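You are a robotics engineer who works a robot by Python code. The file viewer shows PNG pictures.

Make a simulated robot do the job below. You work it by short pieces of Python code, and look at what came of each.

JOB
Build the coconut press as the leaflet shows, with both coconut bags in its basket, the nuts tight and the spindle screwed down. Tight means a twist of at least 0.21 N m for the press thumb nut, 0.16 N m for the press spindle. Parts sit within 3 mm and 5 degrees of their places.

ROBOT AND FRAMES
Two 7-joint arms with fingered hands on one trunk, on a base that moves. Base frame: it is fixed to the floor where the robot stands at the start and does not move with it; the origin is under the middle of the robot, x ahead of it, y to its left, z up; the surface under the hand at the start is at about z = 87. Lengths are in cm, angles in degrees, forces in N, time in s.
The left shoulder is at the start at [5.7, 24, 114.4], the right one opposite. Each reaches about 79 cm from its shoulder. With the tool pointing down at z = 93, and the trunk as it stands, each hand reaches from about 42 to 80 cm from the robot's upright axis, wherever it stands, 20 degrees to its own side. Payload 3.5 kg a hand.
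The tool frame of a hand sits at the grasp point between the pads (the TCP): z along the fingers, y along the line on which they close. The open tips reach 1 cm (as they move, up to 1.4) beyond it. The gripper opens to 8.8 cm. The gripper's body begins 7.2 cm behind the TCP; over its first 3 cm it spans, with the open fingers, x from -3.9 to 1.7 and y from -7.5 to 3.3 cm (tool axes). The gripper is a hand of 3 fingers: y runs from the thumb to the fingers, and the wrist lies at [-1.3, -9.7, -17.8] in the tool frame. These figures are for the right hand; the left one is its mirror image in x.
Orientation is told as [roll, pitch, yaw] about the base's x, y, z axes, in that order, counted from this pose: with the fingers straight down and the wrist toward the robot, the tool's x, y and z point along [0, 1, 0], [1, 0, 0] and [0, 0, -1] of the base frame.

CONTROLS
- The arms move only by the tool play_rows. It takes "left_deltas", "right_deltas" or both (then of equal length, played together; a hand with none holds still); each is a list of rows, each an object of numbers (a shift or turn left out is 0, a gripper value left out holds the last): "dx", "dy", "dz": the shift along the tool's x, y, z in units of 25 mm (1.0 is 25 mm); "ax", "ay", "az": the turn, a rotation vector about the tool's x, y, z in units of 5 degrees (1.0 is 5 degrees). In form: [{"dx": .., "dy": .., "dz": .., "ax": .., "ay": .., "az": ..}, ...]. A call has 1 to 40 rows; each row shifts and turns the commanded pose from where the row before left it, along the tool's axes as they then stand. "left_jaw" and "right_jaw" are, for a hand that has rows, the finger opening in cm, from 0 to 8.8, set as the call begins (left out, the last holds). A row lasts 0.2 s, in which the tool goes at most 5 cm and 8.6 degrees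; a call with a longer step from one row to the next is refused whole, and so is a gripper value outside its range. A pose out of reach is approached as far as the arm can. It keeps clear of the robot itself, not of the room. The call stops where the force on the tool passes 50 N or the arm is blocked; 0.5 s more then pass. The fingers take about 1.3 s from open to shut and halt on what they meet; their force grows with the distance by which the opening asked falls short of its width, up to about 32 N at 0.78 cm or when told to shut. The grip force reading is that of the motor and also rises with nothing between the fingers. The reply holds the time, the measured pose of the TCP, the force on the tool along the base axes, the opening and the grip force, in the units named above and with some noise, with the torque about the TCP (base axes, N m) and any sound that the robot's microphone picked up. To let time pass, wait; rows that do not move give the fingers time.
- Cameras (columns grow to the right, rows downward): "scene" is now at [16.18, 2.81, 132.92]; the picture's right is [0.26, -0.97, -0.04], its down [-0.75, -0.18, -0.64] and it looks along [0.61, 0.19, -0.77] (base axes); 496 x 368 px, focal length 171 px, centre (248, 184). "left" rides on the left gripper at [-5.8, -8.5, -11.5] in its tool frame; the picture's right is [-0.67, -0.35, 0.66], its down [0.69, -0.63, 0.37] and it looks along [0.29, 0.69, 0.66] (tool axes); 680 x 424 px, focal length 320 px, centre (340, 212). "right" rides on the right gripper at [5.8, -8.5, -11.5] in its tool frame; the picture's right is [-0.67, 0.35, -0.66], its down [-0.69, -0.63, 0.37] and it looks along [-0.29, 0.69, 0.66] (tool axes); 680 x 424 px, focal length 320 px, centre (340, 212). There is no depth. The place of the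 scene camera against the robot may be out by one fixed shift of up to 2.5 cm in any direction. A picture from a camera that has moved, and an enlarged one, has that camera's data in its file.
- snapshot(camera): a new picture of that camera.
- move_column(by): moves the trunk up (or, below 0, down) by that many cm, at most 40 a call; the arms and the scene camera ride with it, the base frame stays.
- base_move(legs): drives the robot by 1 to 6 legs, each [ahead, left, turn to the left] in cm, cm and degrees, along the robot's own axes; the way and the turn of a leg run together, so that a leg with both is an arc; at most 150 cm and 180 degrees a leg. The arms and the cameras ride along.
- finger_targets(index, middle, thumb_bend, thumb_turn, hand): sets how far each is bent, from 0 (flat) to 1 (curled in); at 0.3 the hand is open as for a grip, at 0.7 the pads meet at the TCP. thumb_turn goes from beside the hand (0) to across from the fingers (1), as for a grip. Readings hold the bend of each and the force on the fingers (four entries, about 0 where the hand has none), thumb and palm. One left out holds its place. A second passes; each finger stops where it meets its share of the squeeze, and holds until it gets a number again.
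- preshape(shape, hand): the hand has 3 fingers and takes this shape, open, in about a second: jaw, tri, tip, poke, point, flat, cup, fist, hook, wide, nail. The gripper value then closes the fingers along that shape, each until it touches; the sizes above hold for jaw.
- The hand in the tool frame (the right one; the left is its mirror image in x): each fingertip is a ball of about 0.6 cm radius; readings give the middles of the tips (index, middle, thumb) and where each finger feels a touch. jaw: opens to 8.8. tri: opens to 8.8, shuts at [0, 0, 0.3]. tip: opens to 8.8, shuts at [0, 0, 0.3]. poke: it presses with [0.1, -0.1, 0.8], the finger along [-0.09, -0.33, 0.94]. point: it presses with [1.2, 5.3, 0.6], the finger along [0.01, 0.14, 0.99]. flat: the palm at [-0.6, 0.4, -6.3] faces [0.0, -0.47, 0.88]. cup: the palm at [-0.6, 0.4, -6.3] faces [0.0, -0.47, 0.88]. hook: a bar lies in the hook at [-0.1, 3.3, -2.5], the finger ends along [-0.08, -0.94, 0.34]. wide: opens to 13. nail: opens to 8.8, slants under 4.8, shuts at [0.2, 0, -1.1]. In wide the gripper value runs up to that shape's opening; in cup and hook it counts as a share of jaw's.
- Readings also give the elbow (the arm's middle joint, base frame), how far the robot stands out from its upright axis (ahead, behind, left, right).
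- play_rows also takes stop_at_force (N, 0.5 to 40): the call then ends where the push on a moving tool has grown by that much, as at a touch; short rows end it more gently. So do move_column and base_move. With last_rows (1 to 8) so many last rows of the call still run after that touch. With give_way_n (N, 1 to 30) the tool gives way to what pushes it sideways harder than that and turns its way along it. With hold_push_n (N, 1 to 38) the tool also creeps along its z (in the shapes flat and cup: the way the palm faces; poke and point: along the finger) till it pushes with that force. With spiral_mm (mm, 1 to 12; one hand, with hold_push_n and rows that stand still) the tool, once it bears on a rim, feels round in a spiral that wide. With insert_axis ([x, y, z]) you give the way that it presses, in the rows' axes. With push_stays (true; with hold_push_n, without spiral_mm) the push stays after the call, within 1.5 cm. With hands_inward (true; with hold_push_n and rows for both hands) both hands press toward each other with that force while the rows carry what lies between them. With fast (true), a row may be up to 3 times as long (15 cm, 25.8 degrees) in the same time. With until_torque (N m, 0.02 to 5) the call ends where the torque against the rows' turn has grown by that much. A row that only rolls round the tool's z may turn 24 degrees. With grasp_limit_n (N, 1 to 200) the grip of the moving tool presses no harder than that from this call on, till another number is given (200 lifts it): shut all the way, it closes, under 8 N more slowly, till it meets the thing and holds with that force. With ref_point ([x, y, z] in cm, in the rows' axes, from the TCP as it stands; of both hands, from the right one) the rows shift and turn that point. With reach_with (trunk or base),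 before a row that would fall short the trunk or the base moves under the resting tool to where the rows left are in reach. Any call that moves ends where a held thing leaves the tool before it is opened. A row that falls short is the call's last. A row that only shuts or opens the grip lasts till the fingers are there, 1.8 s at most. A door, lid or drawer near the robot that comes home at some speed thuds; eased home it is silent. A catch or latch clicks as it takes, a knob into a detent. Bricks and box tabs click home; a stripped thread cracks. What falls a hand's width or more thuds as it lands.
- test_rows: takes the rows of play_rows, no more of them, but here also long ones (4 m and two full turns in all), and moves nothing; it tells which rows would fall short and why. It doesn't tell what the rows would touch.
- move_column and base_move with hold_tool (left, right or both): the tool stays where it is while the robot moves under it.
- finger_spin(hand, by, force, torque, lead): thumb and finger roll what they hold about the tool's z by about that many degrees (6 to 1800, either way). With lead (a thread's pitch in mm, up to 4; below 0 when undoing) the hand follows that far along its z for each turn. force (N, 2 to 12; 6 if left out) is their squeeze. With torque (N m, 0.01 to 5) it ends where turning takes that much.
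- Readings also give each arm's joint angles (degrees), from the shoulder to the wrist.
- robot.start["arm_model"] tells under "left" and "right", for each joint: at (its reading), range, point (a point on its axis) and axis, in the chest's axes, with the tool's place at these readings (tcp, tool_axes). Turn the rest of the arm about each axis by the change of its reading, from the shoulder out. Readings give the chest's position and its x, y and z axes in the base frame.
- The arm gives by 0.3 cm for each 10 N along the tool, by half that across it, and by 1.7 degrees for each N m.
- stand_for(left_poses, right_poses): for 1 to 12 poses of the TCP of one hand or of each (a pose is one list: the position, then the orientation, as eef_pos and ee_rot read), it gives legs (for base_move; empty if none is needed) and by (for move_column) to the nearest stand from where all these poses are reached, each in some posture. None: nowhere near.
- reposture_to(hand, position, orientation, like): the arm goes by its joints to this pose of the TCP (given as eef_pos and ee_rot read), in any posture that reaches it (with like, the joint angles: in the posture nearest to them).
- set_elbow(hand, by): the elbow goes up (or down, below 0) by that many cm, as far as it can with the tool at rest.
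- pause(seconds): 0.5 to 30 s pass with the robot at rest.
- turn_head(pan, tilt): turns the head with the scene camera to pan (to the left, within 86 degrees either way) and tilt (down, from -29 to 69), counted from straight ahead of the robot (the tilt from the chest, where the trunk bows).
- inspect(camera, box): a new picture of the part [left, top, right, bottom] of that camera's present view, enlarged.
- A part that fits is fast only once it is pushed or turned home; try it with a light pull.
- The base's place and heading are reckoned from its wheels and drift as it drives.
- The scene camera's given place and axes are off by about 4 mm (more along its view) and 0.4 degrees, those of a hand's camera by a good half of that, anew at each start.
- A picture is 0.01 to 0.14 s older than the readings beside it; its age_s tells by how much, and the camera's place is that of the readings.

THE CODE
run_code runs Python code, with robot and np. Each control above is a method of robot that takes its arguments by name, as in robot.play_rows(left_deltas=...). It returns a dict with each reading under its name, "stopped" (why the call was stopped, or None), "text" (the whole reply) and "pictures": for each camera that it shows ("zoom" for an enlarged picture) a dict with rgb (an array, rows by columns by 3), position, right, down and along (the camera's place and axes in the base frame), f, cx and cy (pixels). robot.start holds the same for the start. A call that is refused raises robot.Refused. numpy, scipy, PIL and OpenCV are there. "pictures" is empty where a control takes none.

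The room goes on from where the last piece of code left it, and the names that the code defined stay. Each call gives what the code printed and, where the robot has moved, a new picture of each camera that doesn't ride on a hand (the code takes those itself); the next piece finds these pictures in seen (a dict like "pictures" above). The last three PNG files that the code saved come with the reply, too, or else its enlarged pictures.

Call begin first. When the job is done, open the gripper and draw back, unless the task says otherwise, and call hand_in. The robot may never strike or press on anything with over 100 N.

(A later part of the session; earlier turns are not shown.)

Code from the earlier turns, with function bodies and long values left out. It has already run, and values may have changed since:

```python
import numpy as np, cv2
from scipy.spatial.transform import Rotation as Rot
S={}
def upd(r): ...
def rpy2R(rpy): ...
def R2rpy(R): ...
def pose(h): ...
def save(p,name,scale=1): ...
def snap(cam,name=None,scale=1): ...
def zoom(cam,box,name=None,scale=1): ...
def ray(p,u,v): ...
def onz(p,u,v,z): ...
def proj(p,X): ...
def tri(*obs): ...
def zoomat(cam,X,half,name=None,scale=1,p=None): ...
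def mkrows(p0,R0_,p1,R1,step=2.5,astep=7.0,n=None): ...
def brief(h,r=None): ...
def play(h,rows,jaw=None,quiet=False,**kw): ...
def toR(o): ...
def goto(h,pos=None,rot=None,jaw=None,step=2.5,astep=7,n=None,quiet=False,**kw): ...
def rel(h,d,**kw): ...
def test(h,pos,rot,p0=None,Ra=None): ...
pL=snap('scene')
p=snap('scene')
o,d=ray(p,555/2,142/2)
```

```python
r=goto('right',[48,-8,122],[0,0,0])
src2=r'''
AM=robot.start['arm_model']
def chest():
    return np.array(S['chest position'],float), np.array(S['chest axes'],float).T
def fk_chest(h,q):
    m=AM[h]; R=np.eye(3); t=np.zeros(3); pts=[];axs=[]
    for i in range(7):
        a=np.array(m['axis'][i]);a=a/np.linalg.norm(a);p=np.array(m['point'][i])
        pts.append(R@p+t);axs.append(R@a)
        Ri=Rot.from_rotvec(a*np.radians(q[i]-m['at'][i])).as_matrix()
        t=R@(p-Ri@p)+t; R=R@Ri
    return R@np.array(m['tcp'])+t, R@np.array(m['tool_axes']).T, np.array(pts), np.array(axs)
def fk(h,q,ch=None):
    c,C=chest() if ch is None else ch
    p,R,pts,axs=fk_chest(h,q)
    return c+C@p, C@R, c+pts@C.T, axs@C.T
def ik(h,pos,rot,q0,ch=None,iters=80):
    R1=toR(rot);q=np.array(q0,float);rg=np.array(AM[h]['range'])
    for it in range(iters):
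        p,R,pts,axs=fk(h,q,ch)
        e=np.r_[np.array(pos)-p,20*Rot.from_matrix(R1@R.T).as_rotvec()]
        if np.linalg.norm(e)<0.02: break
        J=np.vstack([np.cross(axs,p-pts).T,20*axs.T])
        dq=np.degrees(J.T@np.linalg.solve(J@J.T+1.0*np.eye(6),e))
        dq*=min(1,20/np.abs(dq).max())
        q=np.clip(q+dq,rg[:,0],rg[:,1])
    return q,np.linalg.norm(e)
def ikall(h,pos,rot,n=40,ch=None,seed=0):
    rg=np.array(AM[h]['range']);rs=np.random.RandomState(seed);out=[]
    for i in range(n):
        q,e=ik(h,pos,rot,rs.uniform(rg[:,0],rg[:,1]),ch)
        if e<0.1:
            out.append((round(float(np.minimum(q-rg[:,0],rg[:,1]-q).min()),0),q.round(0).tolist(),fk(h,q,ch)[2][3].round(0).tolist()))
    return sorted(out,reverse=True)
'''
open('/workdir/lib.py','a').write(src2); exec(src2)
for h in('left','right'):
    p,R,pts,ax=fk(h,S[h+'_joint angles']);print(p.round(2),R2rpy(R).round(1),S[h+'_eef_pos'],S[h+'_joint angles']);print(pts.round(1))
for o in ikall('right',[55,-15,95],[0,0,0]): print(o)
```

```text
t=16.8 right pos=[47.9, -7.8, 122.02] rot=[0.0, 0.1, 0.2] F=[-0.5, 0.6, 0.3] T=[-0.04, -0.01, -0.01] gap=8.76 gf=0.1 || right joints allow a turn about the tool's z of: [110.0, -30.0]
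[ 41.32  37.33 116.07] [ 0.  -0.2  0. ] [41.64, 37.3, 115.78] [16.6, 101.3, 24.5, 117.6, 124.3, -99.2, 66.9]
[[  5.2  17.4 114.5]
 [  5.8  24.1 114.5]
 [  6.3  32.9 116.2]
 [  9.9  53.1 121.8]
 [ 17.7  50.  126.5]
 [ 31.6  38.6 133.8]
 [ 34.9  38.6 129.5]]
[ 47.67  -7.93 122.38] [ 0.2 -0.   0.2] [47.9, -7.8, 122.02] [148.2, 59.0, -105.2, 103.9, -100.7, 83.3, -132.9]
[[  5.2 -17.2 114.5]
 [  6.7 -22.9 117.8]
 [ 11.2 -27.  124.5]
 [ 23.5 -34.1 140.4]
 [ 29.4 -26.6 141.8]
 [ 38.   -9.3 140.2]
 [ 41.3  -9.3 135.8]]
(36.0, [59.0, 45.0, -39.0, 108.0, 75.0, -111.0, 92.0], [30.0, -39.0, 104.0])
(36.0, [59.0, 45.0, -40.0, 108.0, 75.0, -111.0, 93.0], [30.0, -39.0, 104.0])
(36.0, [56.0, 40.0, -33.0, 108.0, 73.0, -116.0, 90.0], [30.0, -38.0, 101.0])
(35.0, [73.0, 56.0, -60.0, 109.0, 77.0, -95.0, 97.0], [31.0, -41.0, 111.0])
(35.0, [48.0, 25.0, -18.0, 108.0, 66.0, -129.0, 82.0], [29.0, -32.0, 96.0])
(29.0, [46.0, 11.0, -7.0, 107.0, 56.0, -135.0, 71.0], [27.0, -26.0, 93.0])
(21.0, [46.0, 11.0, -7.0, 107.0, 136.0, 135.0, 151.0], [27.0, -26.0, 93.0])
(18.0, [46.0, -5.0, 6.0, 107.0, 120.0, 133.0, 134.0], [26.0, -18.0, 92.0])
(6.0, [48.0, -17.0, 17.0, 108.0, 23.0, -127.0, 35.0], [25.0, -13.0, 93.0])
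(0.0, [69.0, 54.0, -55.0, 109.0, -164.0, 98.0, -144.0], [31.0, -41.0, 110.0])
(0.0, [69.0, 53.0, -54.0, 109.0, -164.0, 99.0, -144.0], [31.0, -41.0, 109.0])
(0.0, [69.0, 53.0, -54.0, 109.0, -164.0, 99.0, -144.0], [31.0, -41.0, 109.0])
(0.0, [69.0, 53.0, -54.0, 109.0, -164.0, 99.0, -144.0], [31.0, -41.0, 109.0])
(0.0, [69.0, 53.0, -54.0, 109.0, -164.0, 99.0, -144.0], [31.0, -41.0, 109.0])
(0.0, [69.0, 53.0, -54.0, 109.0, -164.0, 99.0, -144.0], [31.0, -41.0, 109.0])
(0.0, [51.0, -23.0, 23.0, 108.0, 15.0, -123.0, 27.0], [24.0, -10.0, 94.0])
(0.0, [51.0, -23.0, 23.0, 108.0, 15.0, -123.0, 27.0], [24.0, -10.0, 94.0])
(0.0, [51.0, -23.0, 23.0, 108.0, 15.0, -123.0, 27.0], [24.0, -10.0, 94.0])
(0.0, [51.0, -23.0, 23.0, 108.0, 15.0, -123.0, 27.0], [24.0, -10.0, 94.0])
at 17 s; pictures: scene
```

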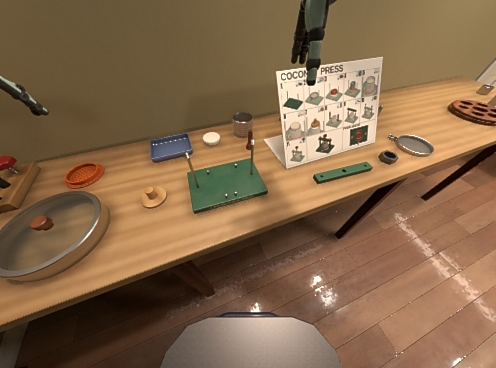

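```python
r=upd(robot.move_column(by=18)); print(r['text'])
r=upd(robot.base_move(legs=[[0,0,21]])); print(r['text'])
upd(robot.turn_head(pan=-25,tilt=50))
p=snap('scene','a.png',2)
```

```text
time: 19.6
left_eef_pos: [41.63, 37.4, 133.57]
left_ee_rot: [-0.2, -0.2, -0.2]
left_ft_force: [0.2, 0.1, 0.7]
left_ft_torque: [0.0, 0.0, 0.02]
left_finger_gap: 8.75
left_finger_force: 0.0
left_shape: jaw
left_bend: [0.3, 0.3, 0.3, 0.97]
left_finger forces: [0.0, 0.0, 0.0, 0.0, 0.1, 0.0]
left_fingertips: [[-0.46, 4.86, 0.15], [0.93, 4.97, 0.26], [-0.01, -4.99, 0.1]]
left_joint angles: [-0.2, 128.6, 10.6, 110.0, 128.4, -59.6, 44.8]
left_elbow: [4.21, 47.24, 152.18]
right_eef_pos: [48.09, -7.87, 139.95]
right_ee_rot: [-0.1, -0.1, 0.1]
right_ft_force: [0.4, 0.0, -0.2]
right_ft_torque: [-0.02, 0.04, -0.03]
right_finger_gap: 8.76
right_finger_force: 0.1
right_shape: jaw
right_bend: [0.3, 0.3, 0.3, 0.97]
right_finger forces: [0.0, 0.0, 0.0, 0.0, 0.0, 0.0]
right_fingertips: [[0.56, 4.95, 0.21], [-0.9, 4.99, 0.32], [0.06, -4.98, 0.07]]
right_joint angles: [130.8, 54.7, -97.4, 96.1, -106.5, 85.6, -137.4]
right_elbow: [22.53, -33.53, 156.82]
trunk travel left (down, up): [-40.5, 5.0]
robot x, y, heading: [0.39, -0.09, -0.2]
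stands out: [54.4, 23.0, 55.0, 40.5]
chest position: [-2.53, 0.19, 133.12]
chest axes: [[1.0, 0.0, -0.0095], [0.0, 1.0, -0.0009], [0.0095, 0.0009, 1.0]]
head pan, tilt: [0.0, 42.0]
time: 21.2
left_eef_pos: [25.67, 49.62, 133.61]
left_ee_rot: [-0.1, -0.2, 20.7]
left_ft_force: [0.0, 0.1, -0.2]
left_ft_torque: [0.01, -0.02, -0.02]
left_finger_gap: 8.75
left_finger_force: 0.1
left_shape: jaw
left_bend: [0.3, 0.3, 0.3, 0.97]
left_finger forces: [0.0, 0.0, 0.0, 0.1, 0.0, 0.0]
left_fingertips: [[-0.46, 4.86, 0.15], [0.93, 4.97, 0.26], [-0.01, -4.99, 0.1]]
left_joint angles: [-0.2, 128.6, 10.7, 110.0, 128.5, -59.6, 44.7]
left_elbow: [-12.68, 45.33, 152.48]
right_eef_pos: [47.84, 9.51, 139.9]
right_ee_rot: [0.0, -0.1, 20.8]
right_ft_force: [0.4, -0.6, -0.1]
right_ft_torque: [-0.02, -0.01, 0.02]
right_finger_gap: 8.76
right_finger_force: 0.1
right_shape: jaw
right_bend: [0.3, 0.3, 0.3, 0.97]
right_finger forces: [0.0, 0.0, 0.0, 0.0, 0.0, 0.0]
right_fingertips: [[0.56, 4.95, 0.21], [-0.9, 4.99, 0.32], [0.06, -4.98, 0.07]]
right_joint angles: [130.9, 54.8, -97.4, 96.1, -106.5, 85.6, -137.5]
right_elbow: [33.06, -23.18, 157.13]
trunk travel left (down, up): [-40.4, 5.0]
robot x, y, heading: [0.23, -0.01, 21.0]
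stands out: [54.4, 26.5, 54.9, 40.6]
chest position: [-2.5, -0.83, 133.1]
chest axes: [[0.9351, 0.3543, -0.0096], [-0.3543, 0.9351, -0.0006], [0.0088, 0.0039, 1.0]]
head pan, tilt: [0.0, 42.0]
at 23 s; pictures: scene, a.png
```

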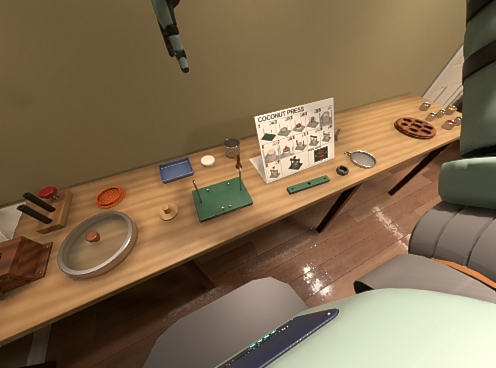

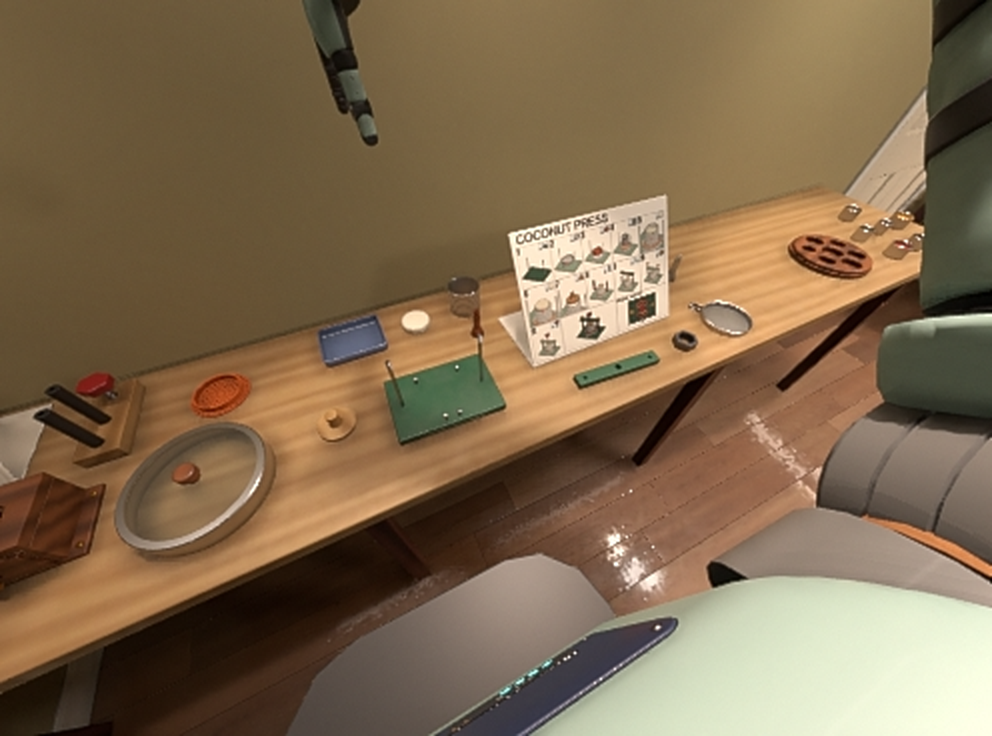

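```python
src3=r'''
HD=21.0
eu=np.array([np.cos(np.radians(HD)),np.sin(np.radians(HD)),0]);ev=np.array([-eu[1],eu[0],0]);ez=np.array([0,0,1.])
RT=np.stack([eu,ev,ez],1)
def T(u,v,z): return eu*u+ev*v+ez*z
def Ti(X): return (np.array(X)@RT)
def TR(yaw=0,pitch=0,roll=0): return rpy2R([roll,pitch,yaw+HD])
def tp(h): 
    p,R=pose(h); return Ti(p).round(2), (R2rpy(R)-np.array([0,0,HD])).round(1)
'''
open('/workdir/lib.py','a').write(src3); exec(src3)
for o in ikall('right',T(48,-20,131),TR(0)): print(o)
```

```text
(34.0, [72.0, 60.0, -37.0, 110.0, 108.0, -123.0, 99.0], [40.0, -31.0, 135.0])
(33.0, [78.0, 65.0, -46.0, 111.0, 107.0, -113.0, 96.0], [39.0, -33.0, 138.0])
(27.0, [97.0, 73.0, -72.0, 111.0, -129.0, 93.0, -145.0], [37.0, -34.0, 145.0])
(15.0, [79.0, 66.0, -48.0, 111.0, -145.0, 111.0, -157.0], [39.0, -33.0, 139.0])
(11.0, [76.0, 63.0, -42.0, 111.0, -150.0, 116.0, -161.0], [39.0, -32.0, 137.0])
(7.0, [147.0, 61.0, -140.0, 111.0, -91.0, 46.0, -129.0], [28.0, -28.0, 160.0])
(7.0, [73.0, 61.0, -38.0, 111.0, -155.0, 121.0, -165.0], [40.0, -31.0, 136.0])
(7.0, [73.0, 60.0, -38.0, 111.0, -155.0, 121.0, -165.0], [40.0, -31.0, 136.0])
(3.0, [62.0, 41.0, -15.0, 110.0, 156.0, 161.0, 151.0], [40.0, -25.0, 127.0])
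(1.0, [70.0, 57.0, -33.0, 110.0, -163.0, 128.0, -171.0], [40.0, -30.0, 134.0])
(1.0, [62.0, 40.0, -14.0, 110.0, 120.0, -163.0, 116.0], [40.0, -25.0, 127.0])
(0.0, [151.0, -15.0, 147.0, 110.0, 73.0, 65.0, 103.0], [17.0, 4.0, 153.0])
(0.0, [151.0, -15.0, 147.0, 110.0, 73.0, 65.0, 103.0], [17.0, 4.0, 153.0])
(0.0, [151.0, -15.0, 147.0, 110.0, 73.0, 65.0, 103.0], [17.0, 4.0, 153.0])
(0.0, [144.0, -23.0, 135.0, 111.0, 75.0, 78.0, 99.0], [17.0, 6.0, 149.0])
(0.0, [144.0, -23.0, 135.0, 111.0, -61.0, -78.0, -37.0], [17.0, 6.0, 149.0])
(0.0, [77.0, -22.0, 44.0, 111.0, 60.0, 164.0, 70.0], [28.0, 2.0, 126.0])
(0.0, [62.0, 40.0, -14.0, 110.0, 121.0, -164.0, 117.0], [40.0, -25.0, 127.0])
(0.0, [-66.0, 146.0, 86.0, 101.0, 109.0, -78.0, 81.0], [32.0, -33.0, 149.0])
at 23 s; pictures: none, as the robot has not moved
```

```python
r=upd(robot.reposture_to(hand='right',position=T(48,-20,133).tolist(),orientation=[0,0,21],like=[72,60,-37,110,108,-123,99])); print(r['text'])
test('left',T(58,5,125),TR(-35))
```

```text
time: 27.2
left_eef_pos: [25.67, 49.57, 133.66]
left_ee_rot: [0.0, -0.2, 20.6]
left_ft_force: [1.0, 0.1, 0.2]
left_ft_torque: [0.03, 0.04, -0.01]
left_finger_gap: 8.75
left_finger_force: 0.0
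left_shape: jaw
left_bend: [0.3, 0.3, 0.3, 0.97]
left_finger forces: [0.0, 0.1, 0.0, 0.0, 0.0, 0.0]
left_fingertips: [[-0.46, 4.86, 0.15], [0.93, 4.97, 0.26], [-0.01, -4.99, 0.1]]
left_joint angles: [-0.1, 128.4, 10.8, 110.0, 128.4, -59.8, 44.8]
left_elbow: [-12.6, 45.84, 152.14]
right_eef_pos: [52.02, -1.45, 133.09]
right_ee_rot: [-0.2, 0.0, 21.1]
right_ft_force: [0.1, -0.2, -0.6]
right_ft_torque: [0.0, 0.0, 0.0]
right_finger_gap: 8.79
right_finger_force: 0.1
right_shape: jaw
right_bend: [0.3, 0.3, 0.3, 0.97]
right_finger forces: [0.0, 0.0, 0.0, 0.0, 0.0, 0.0]
right_fingertips: [[0.56, 4.95, 0.21], [-0.9, 4.99, 0.32], [0.06, -4.98, 0.07]]
right_joint angles: [77.9, 62.3, -40.2, 109.2, 111.4, -121.0, 98.0]
right_elbow: [39.26, -31.43, 137.79]
trunk travel left (down, up): [-40.4, 5.0]
robot x, y, heading: [0.23, -0.01, 21.0]
stands out: [54.5, 26.5, 55.0, 50.7]
chest position: [-2.33, -0.86, 133.1]
chest axes: [[0.9354, 0.3535, -0.0093], [-0.3535, 0.9354, -0.0004], [0.0086, 0.0036, 1.0]]
head pan, tilt: [-25.0, 49.9]
left hand would fall short: row 6, 7, 8, 9, 10 (row 6: joint 1, 2 at its end (1 is at the shoulder); short by 1.8 cm and 2.0 degrees; another posture of the arm reaches the last pose; with reach_with the robot looks for a place from which the rows are in reach)
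left fingertips at the last pose, as now bent (base frame): [[56.9, 23.8, 125.1], [57.4, 25.1, 125.0], [47.5, 26.6, 125.2]]
at 27 s; pictures: scene
```

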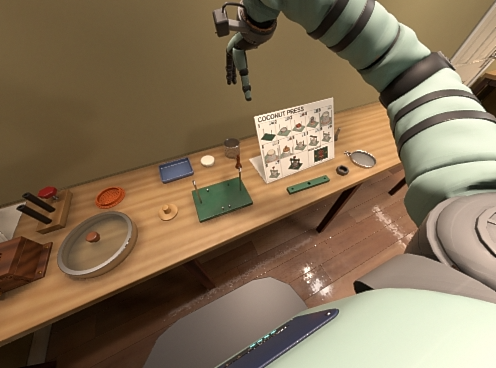

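```python
for o in ikall('left',T(48,24,132),TR(0))[:8]: print(o)
for o in ikall('right',T(66,-35,128),TR(-20))[:8]: print(o)
```

```text
(34.0, [75.0, 71.0, -42.0, 110.0, 109.0, -110.0, 89.0], [4.0, 51.0, 139.0])
(34.0, [68.0, 64.0, -30.0, 110.0, 110.0, -123.0, 93.0], [6.0, 51.0, 135.0])
(34.0, [66.0, 61.0, -26.0, 110.0, 111.0, -128.0, 94.0], [7.0, 51.0, 133.0])
(20.0, [91.0, 79.0, -65.0, 111.0, -127.0, 94.0, -152.0], [2.0, 51.0, 144.0])
(14.0, [143.0, 73.0, -133.0, 110.0, -97.0, 56.0, -138.0], [-0.0, 44.0, 156.0])
(10.0, [76.0, 72.0, -44.0, 110.0, -141.0, 109.0, -162.0], [4.0, 51.0, 139.0])
(8.0, [74.0, 70.0, -40.0, 110.0, -144.0, 112.0, -164.0], [5.0, 51.0, 138.0])
(5.0, [-49.0, 142.0, 63.0, 101.0, 116.0, -66.0, 70.0], [-1.0, 45.0, 152.0])
(50.0, [88.0, 53.0, -64.0, 52.0, 93.0, -87.0, 64.0], [41.0, -26.0, 139.0])
(50.0, [79.0, 47.0, -40.0, 52.0, 79.0, -98.0, 63.0], [41.0, -24.0, 136.0])
(50.0, [78.0, 46.0, -35.0, 52.0, 76.0, -100.0, 62.0], [41.0, -24.0, 135.0])
(50.0, [75.0, 40.0, -21.0, 52.0, 66.0, -105.0, 60.0], [41.0, -22.0, 133.0])
(49.0, [75.0, 40.0, -20.0, 51.0, 66.0, -106.0, 60.0], [41.0, -22.0, 133.0])
(49.0, [74.0, 34.0, -7.0, 51.0, 56.0, -109.0, 56.0], [41.0, -20.0, 132.0])
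(43.0, [76.0, 20.0, 24.0, 52.0, 25.0, -111.0, 42.0], [40.0, -14.0, 130.0])
(43.0, [76.0, 20.0, 23.0, 51.0, 26.0, -111.0, 42.0], [41.0, -14.0, 130.0])
at 27 s; pictures: none, as the robot has not moved
```

```python
r=upd(robot.reposture_to(hand='left',position=T(48,24,133).tolist(),orientation=[0,0,21],like=[68,64,-30,110,110,-123,93])); brief('left',r); print(S['left_joint angles'])
upd(robot.turn_head(pan=0,tilt=50))
r=upd(robot.base_move(legs=[[0,-40,0]])); brief('right',r); print(S['robot x, y, heading'])
r=goto('right',T(66,-64,134),TR(0))
pr2=snap('right','a.png',1.5)
p=snap('scene','b.png',2)
```

```text
t=30.2 left pos=[36.19, 39.66, 132.98] rot=[0.1, 0.0, 21.3] F=[0.5, 0.2, 0.3] T=[0.01, 0.03, -0.02] gap=8.75 gf=0.1
[72.5, 67.7, -34.6, 109.9, 112.2, -119.8, 92.6]
t=34.2 right pos=[66.07, -38.39, 133.15] rot=[-0.1, -0.1, 21.2] F=[-0.6, 0.0, 0.0] T=[-0.02, 0.0, 0.0] gap=8.79 gf=0.0
[14.07, -37.68, 20.9]
t=36.4 right pos=[84.51, -36.37, 134.02] rot=[0.0, 0.0, 21.2] F=[0.2, 0.4, -0.3] T=[0.01, 0.01, 0.01] gap=8.79 gf=0.2 || right joints allow a turn about the tool's z of: [50.0, -30.0]
at 36 s; pictures: scene, a.png, b.png
```

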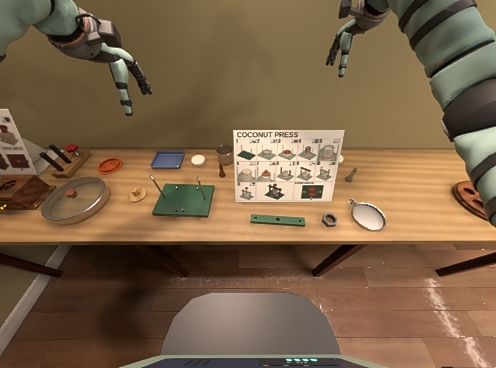

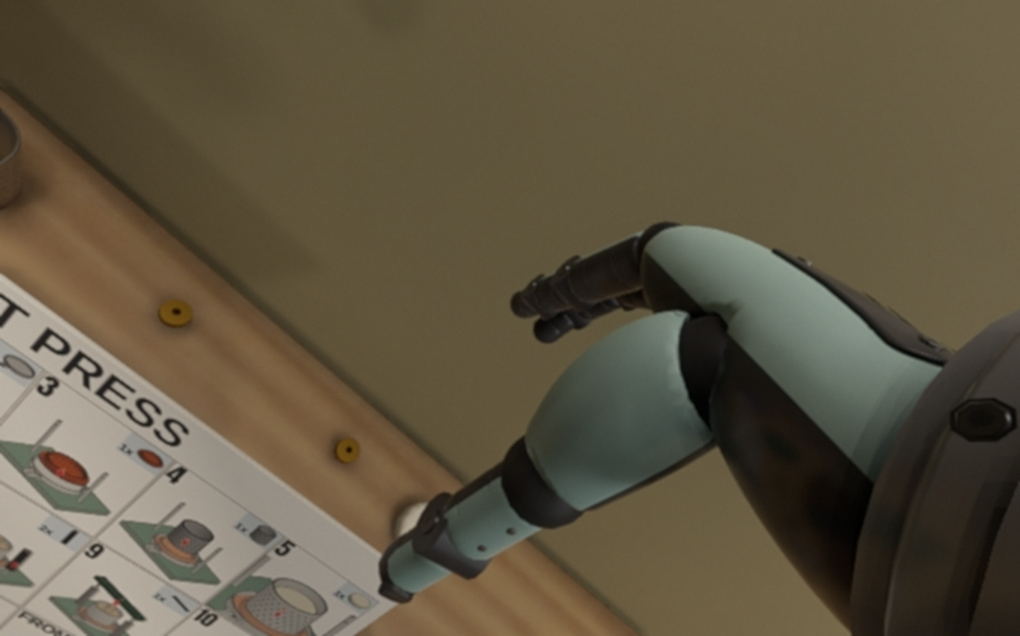

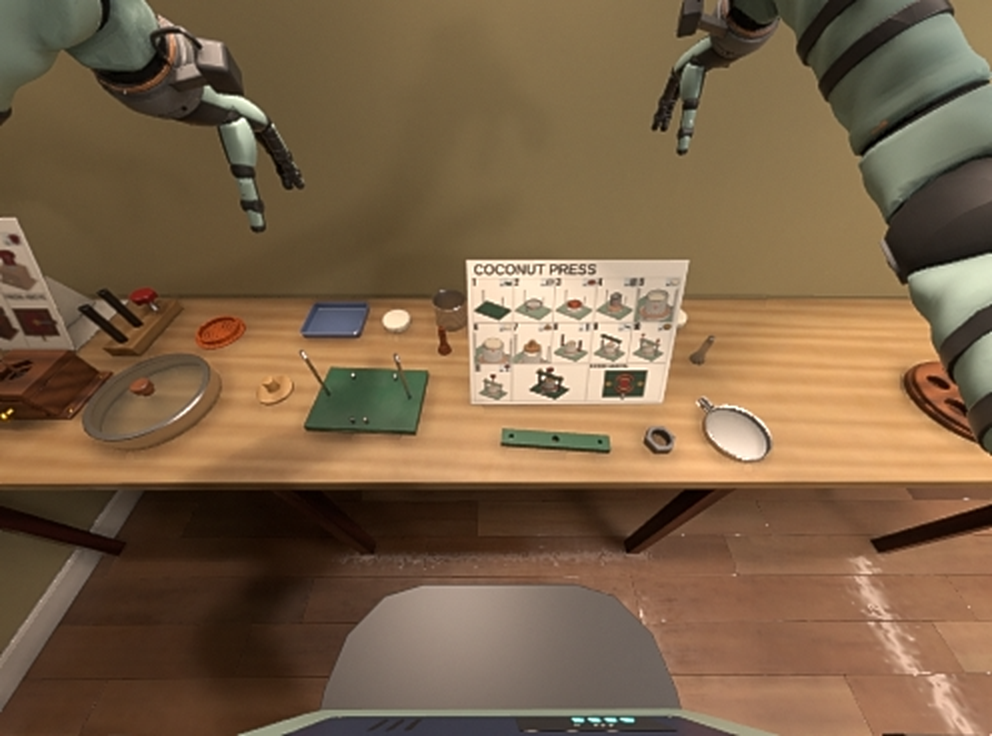

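```python
for n,(u,v) in dict(nut1=(176,312),nut2=(347,449),bag2=(415,520)).items():
    print(n,Ti(onz(pr2,u/1.5,v/1.5,88)).round(1))
pS1=p
for n,(u,v) in dict(leafFL=(471,403),leafFR=(663,403),edge1=(100,487),edge2=(900,485),back1=(200,298),back2=(800,298),cone2=(697,358),tray=(736,436),beamL=(502,444),beamR=(610,451),baseFL=(305,431),baseFR=(417,434)).items():
    print(n,Ti(onz(p,u/2,v/2,87)).round(1))
o,d=ray(p,467/2,260/2)
for z in (114,116,118,120): print(Ti(onz(p,467/2,260/2,z)).round(1),Ti(onz(p,689/2,261/2,z)).round(1))
r=goto('right',T(70,-85,134),TR(0))
pr3=snap('right','a.png',1.5)
```

```text
nut1 [ 80.9 -48.8  88. ]
nut2 [ 80.9 -72.9  88. ]
bag2 [ 79.2 -85.4  88. ]
leafFL [ 52.7 -34.2  87. ]
leafFR [ 52.6 -78.1  87. ]
edge1 [33.3 36.5 87. ]
edge2 [  33.6 -118.1   87. ]
back1 [90.3 48.6 87. ]
back2 [  90.2 -130.9   87. ]
cone2 [ 66.3 -91.1  87. ]
tray [ 44.2 -91.1  87. ]
beamL [ 42.4 -41.1  87. ]
beamR [ 40.8 -63.5  87. ]
baseFL [45.5  1.3 87. ]
baseFR [ 44.7 -22.9  87. ]
[ 68.4 -34.2 114. ] [ 68.1 -77.9 114. ]
[ 65.3 -34.4 116. ] [ 65.  -75.9 116. ]
[ 62.3 -34.7 118. ] [ 61.9 -74.  118. ]
[ 59.2 -35.  120. ] [ 58.9 -72.  120. ]
t=38.1 right pos=[90.84, -45.93, 133.87] rot=[0.0, 0.3, 21.0] F=[0.3, -0.2, -0.2] T=[0.01, -0.02, 0.02] gap=8.79 gf=0.1 || right hand out of reach, approached as far as the arm can: row 5 (row 5: the arm is stretched; short by 0.5 cm and 0.0 degrees) | right joints allow a turn about the tool's z of: [0.0, 0.0]
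at 38 s; pictures: scene, a.png
```

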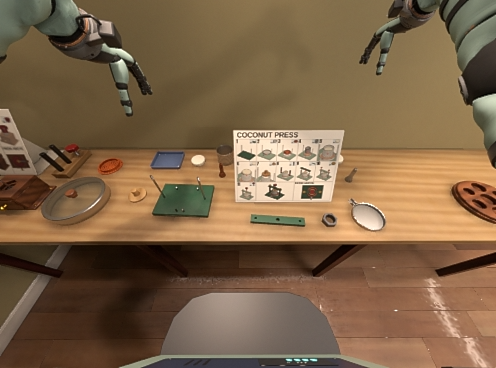

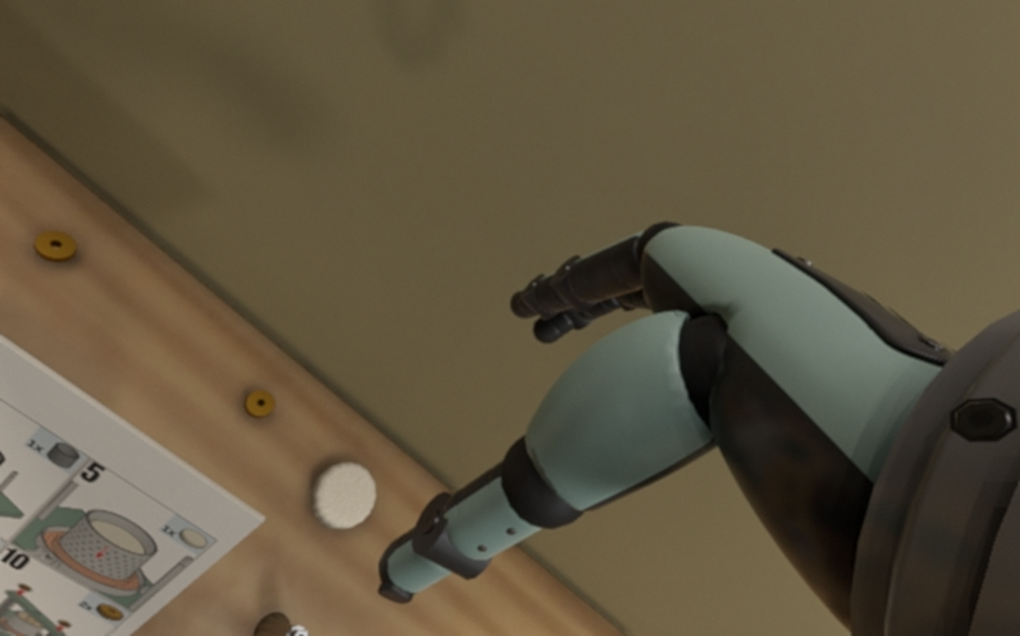

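```python
z1=zoom('right',[0,130,110,199],'a.png',1.5)
z2=zoom('right',[120,235,230,304],'b.png',1.5)
z3=zoom('right',[175,295,285,364],'c.png',1.5)
```

```text
at 38 s; pictures: a.png, b.png, c.png
```

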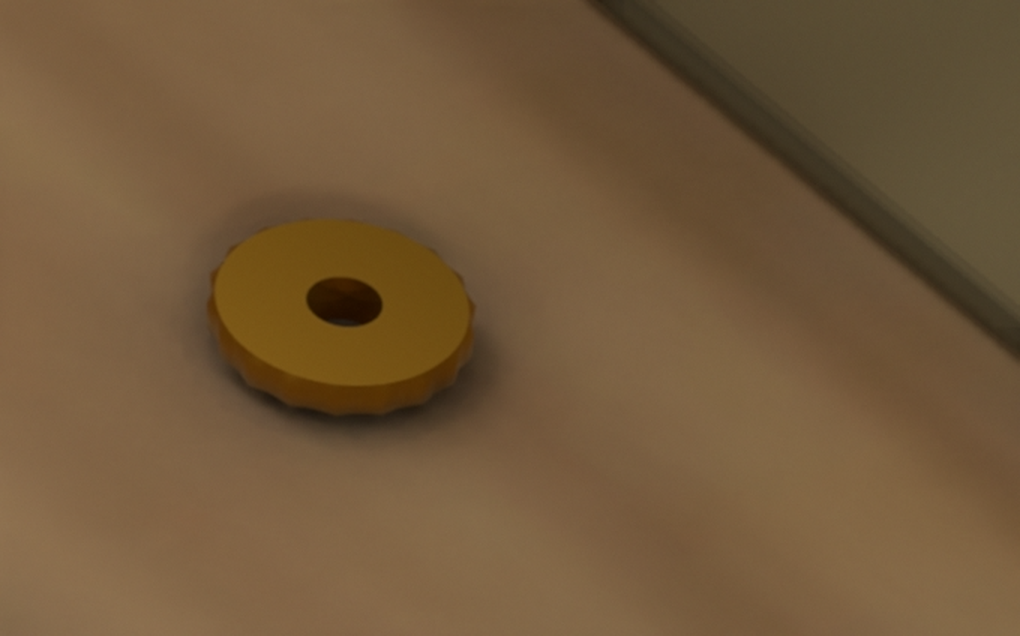

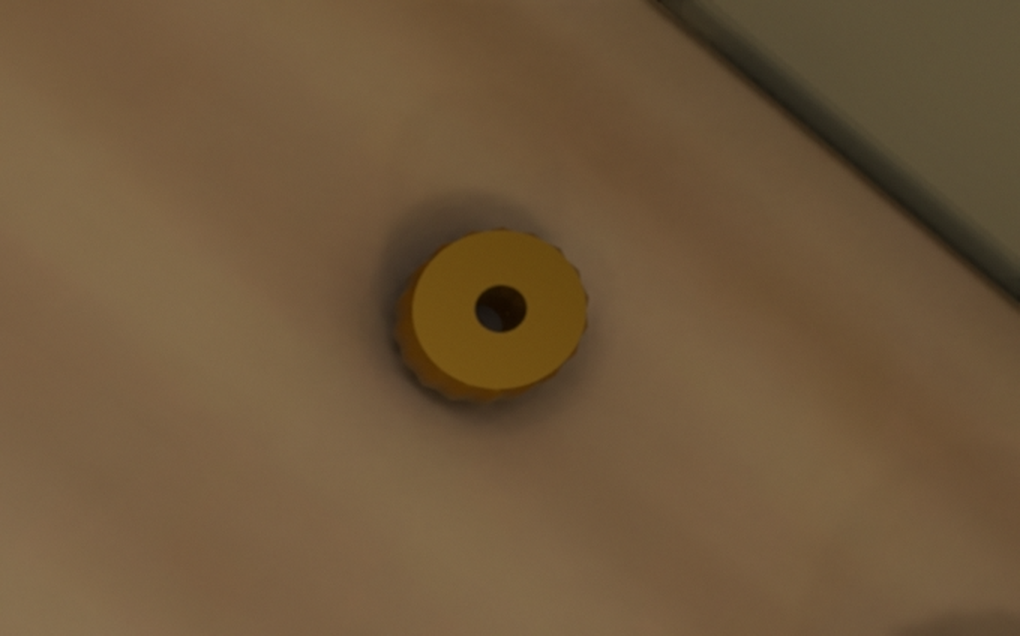

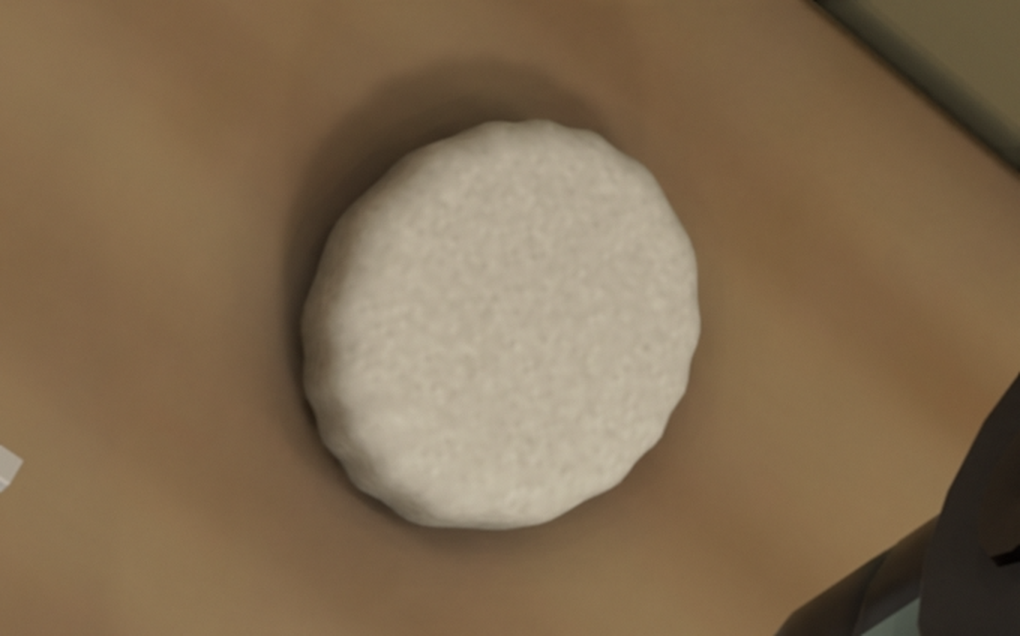

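```python
src4=r'''
def circ(P):
    P=np.array(P)[:,:2];A=np.c_[2*P,np.ones(len(P))];b=(P**2).sum(1)
    c=np.linalg.lstsq(A,b,rcond=None)[0];r=np.sqrt(c[2]+c[0]**2+c[1]**2)
    return c[:2],r,np.abs(np.linalg.norm(P-c[:2],axis=1)-r).max()
def fitc(p,pts,z,s=1,name=''):
    c,r,e=circ([Ti(onz(p,u/s,v/s,z)) for u,v in pts]); print(name,'c',c.round(2),'dia',round(2*r,2),'err',round(e,2)); return c,r
'''
open('/workdir/lib.py','a').write(src4); exec(src4)
fitc(z1,[(214,285),(330,219),(470,315),(362,386),(270,365),(420,245)],88.2,1.5,'nut1')
fitc(z1,[(306,299),(343,277),(382,304),(347,326)],88.2,1.5,'hole1')
fitc(z2,[(413,310),(500,229),(586,308),(500,389)],88.2,1.5,'nut2')
fitc(z2,[(475,309),(501,285),(527,308),(501,332)],88.2,1.5,'hole2')
fitc(z3,[(303,340),(530,120),(700,320),(490,529),(390,170),(640,465)],88.2,1.5,'bag2')
r=goto('right',T(50,-66,134),TR(0))
upd(robot.turn_head(pan=0,tilt=45))
p=snap('scene')
z=zoom('scene',[290,140,360,192],'a.png',2)
```

```text
nut1 c [ 80.8  -48.66] dia 2.93 err 0.01
hole1 c [ 80.81 -48.65] dia 0.87 err 0.0
nut2 c [ 80.86 -72.95] dia 2.93 err 0.01
hole2 c [ 80.85 -72.95] dia 0.87 err 0.0
bag2 c [ 78.48 -87.05] dia 7.55 err 0.14
t=41.0 right pos=[69.8, -43.62, 133.94] rot=[-0.1, -0.3, 20.8] F=[1.2, 0.6, -0.2] T=[-0.01, -0.02, -0.01] gap=8.79 gf=0.1 || right joints allow a turn about the tool's z of: [100.0, -90.0]
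at 42 s; pictures: scene, a.png
```

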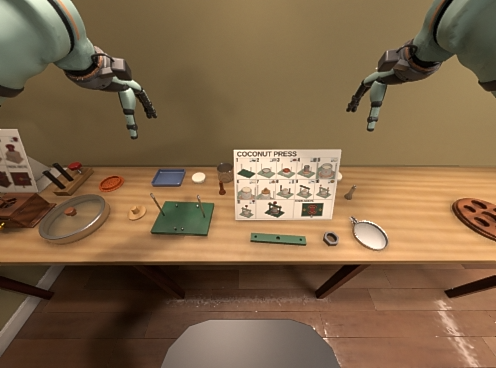

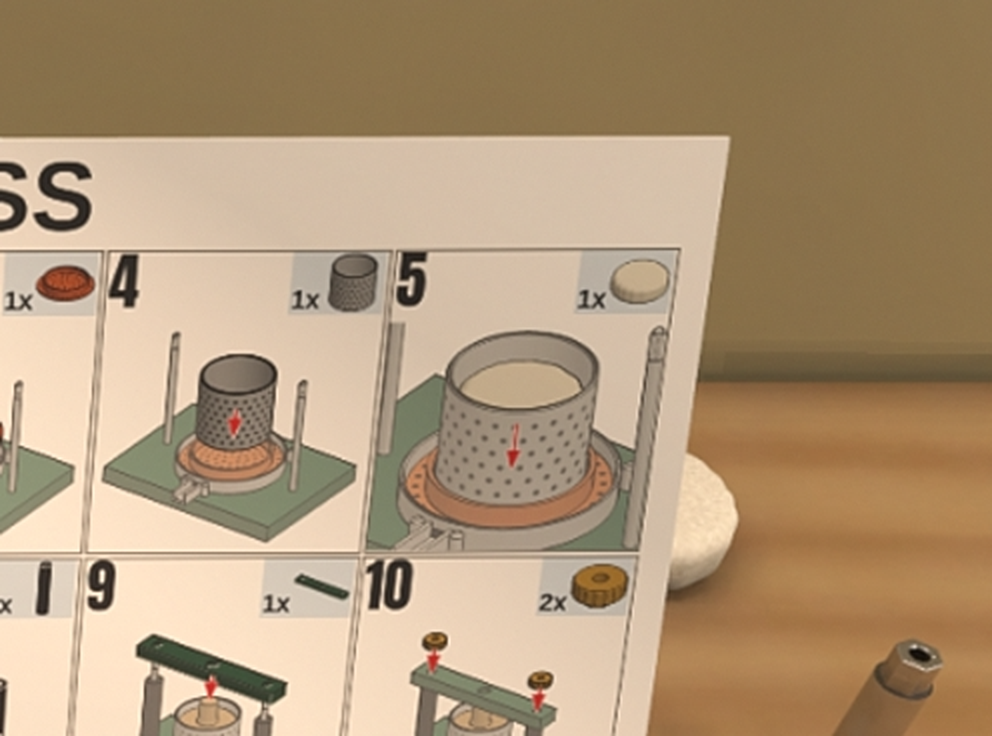

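```python
zt=zoom('scene',[335,208,399,255],'a.png',2)
zb=zoom('scene',[145,185,221,241],'b.png',2)
zc=zoom('scene',[244,212,314,264],'c.png',2)
```

```text
at 42 s; pictures: a.png, b.png, c.png
```

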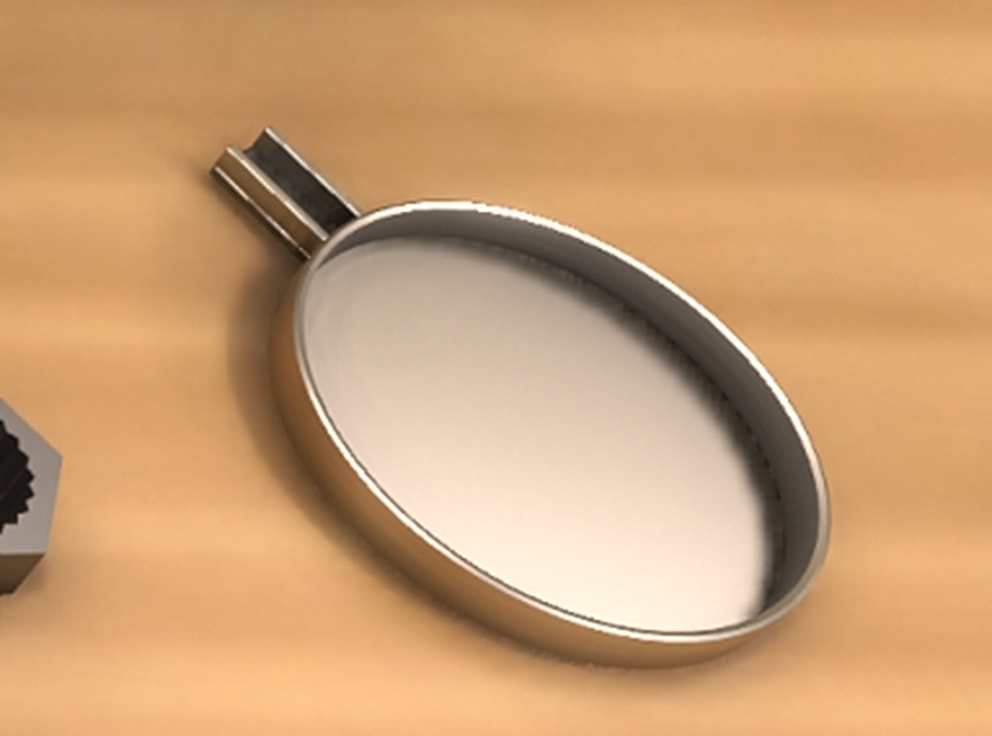

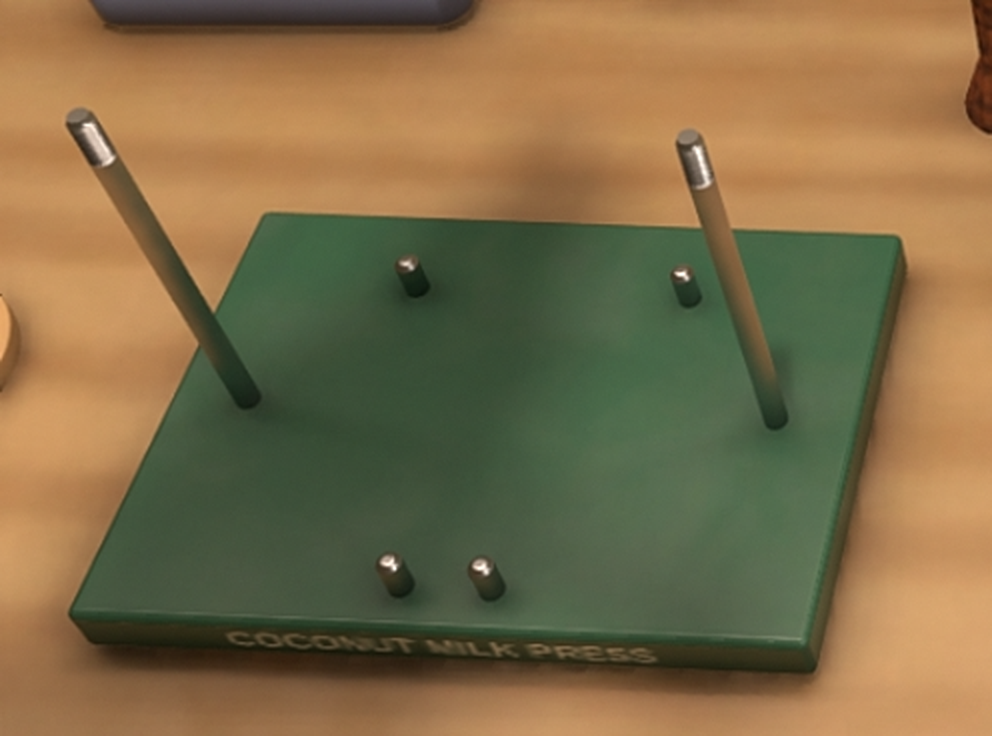

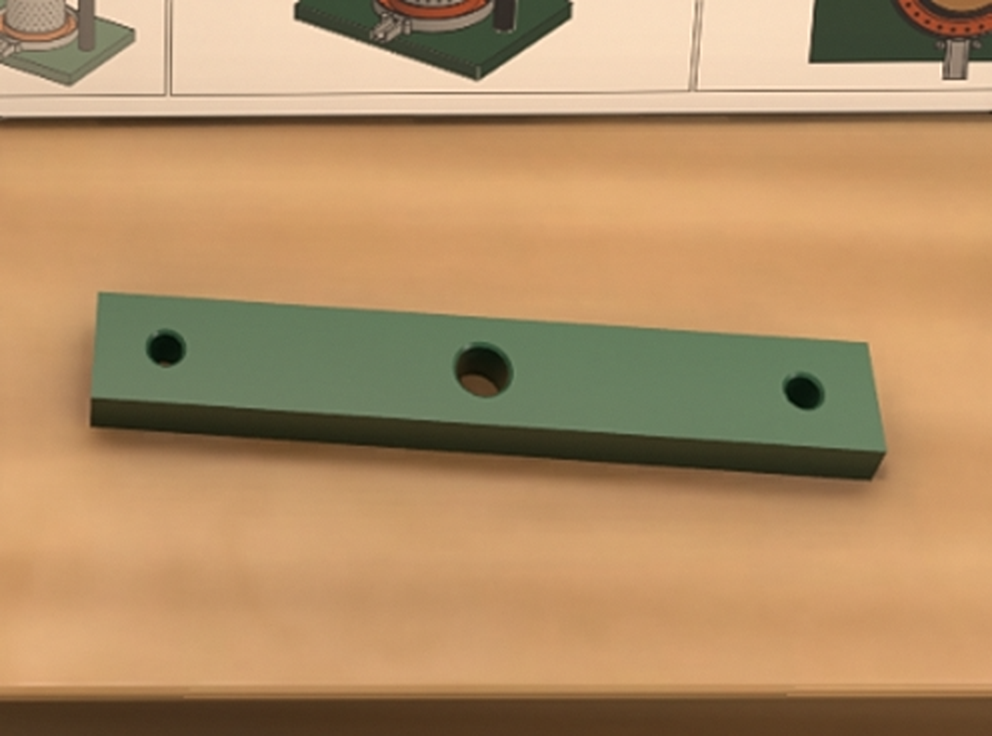

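```python
def vert(p,top,bot,zb,s=1):
    B=onz(p,bot[0]/s,bot[1]/s,zb); o,d=ray(p,top[0]/s,top[1]/s)
    t=((B-o)[:2]@d[:2])/(d[:2]@d[:2]); X=o+t*d
    return Ti(B).round(2),round(X[2]-zb,2)
print('base h',vert(zb,(808,644),(815,672),87,2),vert(zb,(69,610),(88,641),87,2))
print('beam h',vert(zc,(886,453),(872,480),87,2),vert(zc,(91,398),(91,427),87,2))
for n,uv in dict(FL=(69,610),FR=(808,644),BL=(264,212),BR=(901,237),rodL=(248,398),rodR=(776,421),pBL=(417,287),pBR=(688,298),pFL=(400,587),pFR=(491,590)).items():
    print(n,Ti(onz(zb,uv[0]/2,uv[1]/2,88.8)).round(2))
print(vert(zb,(79,116),(248,398),88.8,2),vert(zb,(689,137),(776,421),88.8,2),vert(zb,(481,562),(491,590),88.8,2))
for n,uv in dict(L=(166,348),M=(483,369),R=(803,391),c1=(99,292),c2=(91,398),c3=(868,343),c4=(886,453)).items():
    print(n,Ti(onz(zc,uv[0]/2,uv[1]/2,88.6)).round(2))
fitc(zt,[(294,320),(450,201),(700,302),(830,520),(690,641),(450,563),(330,425)],89,2,'tray')
for uv in [(230,147),(268,127),(325,240),(360,217)]: print(Ti(onz(zt,uv[0]/2,uv[1]/2,88.2)).round(2))
pl=snap('left','a.png',1.5); pr=snap('right','b.png',1.5)
```

```text
base h (array([ 44.32, -22.86,  87.  ]), np.float64(1.76)) (array([45.43,  0.98, 87.  ]), np.float64(1.82))
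beam h (array([ 40.1 , -63.09,  87.  ]), np.float64(1.68)) (array([ 41.71, -40.87,  87.  ]), np.float64(1.79))
FL [45.54  0.91 88.8 ]
FR [ 44.33 -22.94  88.8 ]
BL [61.83  0.2  88.8 ]
BR [ 60.64 -23.61  88.8 ]
rodL [53.61 -2.04 88.8 ]
rodR [ 52.66 -20.44  88.8 ]
pBL [58.37 -6.49 88.8 ]
pBR [ 57.87 -16.35  88.8 ]
pFL [46.35 -9.44 88.8 ]
pFR [ 46.24 -12.4   88.8 ]
(array([53.61, -2.04, 88.8 ]), np.float64(14.65)) (array([ 52.66, -20.44,  88.8 ]), np.float64(14.78)) (array([ 46.24, -12.4 ,  88.8 ]), np.float64(1.61))
L [ 43.33 -43.04  88.6 ]
M [ 42.68 -52.14  88.6 ]
R [ 42.   -61.19  88.6 ]
c1 [ 45.11 -41.13  88.6 ]
c2 [ 41.8  -40.86  88.6 ]
c3 [ 43.47 -63.39  88.6 ]
c4 [ 40.15 -63.11  88.6 ]
tray c [ 44.21 -90.46] dia 12.71 err 0.13
[ 52.91 -85.8   88.2 ]
[ 53.6 -87.2  88.2]
[ 49.81 -87.19  88.2 ]
[ 50.56 -88.52  88.2 ]
at 42 s; pictures: a.png, b.png
```

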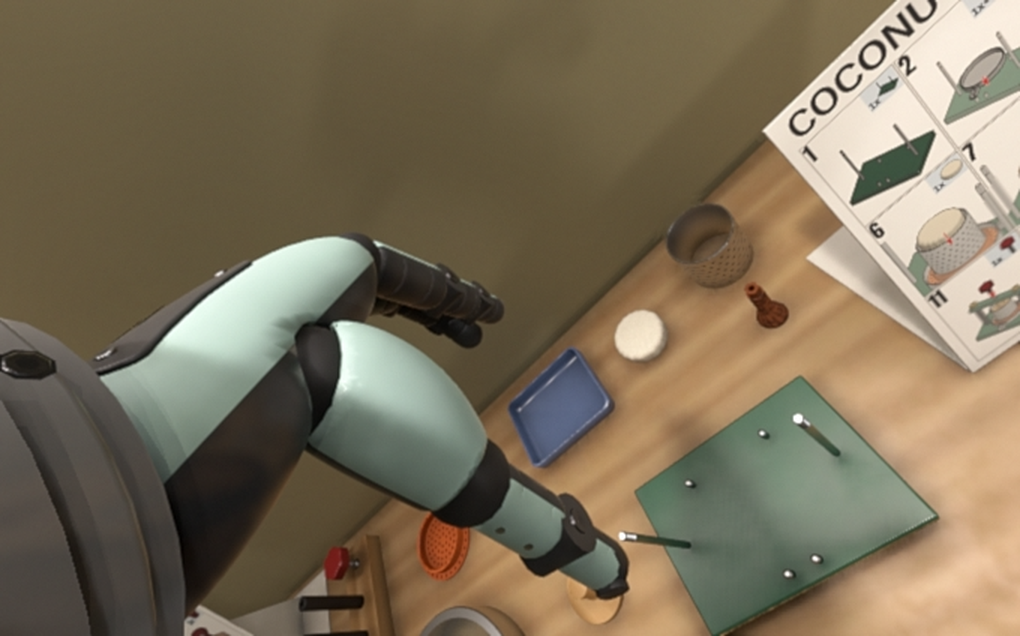

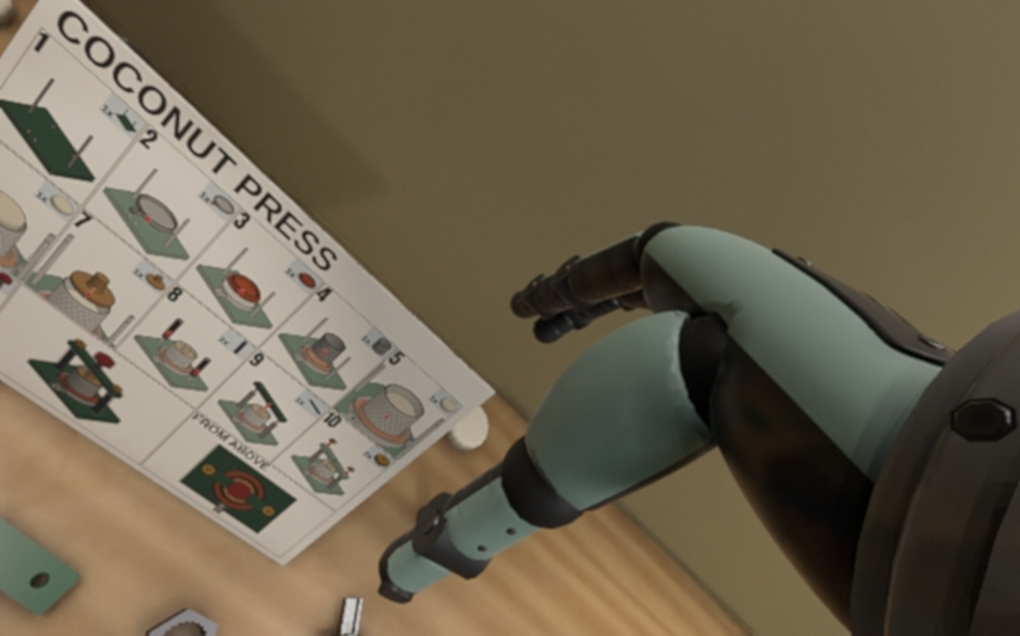

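```python
r=upd(robot.base_move(legs=[[-5,-25,0]])); print(S['robot x, y, heading'])
r=upd(robot.move_column(by=-8)); print(S['chest position'],tp('left'),tp('right'))
r=goto('right',T(47,-97,112),TR(0))
print(S['right_joint angles'],Ti(S['right_elbow']))
pr=snap('right','a.png',1.5)
```

```text
[18.52, -62.02, 20.9]
[16.87, -62.53, 126.18] (array([ 42.77, -40.43, 125.17]), array([-0. , -0.1,  0.2])) (array([ 44.48, -90.69, 126.05]), array([-0.1, -0.3, -0.4]))
t=48.0 right pos=[78.66, -73.69, 111.73] rot=[0.0, -0.2, 21.2] F=[0.1, -0.2, -0.2] T=[-0.02, 0.01, -0.01] gap=8.79 gf=0.0 || right joints allow a turn about the tool's z of: [80.0, -110.0]
[60.3, 79.2, -50.4, 106.7, 88.6, -77.3, 67.2] [  13.5017415  -114.86808032  127.82      ]
at 48 s; pictures: scene, a.png
```

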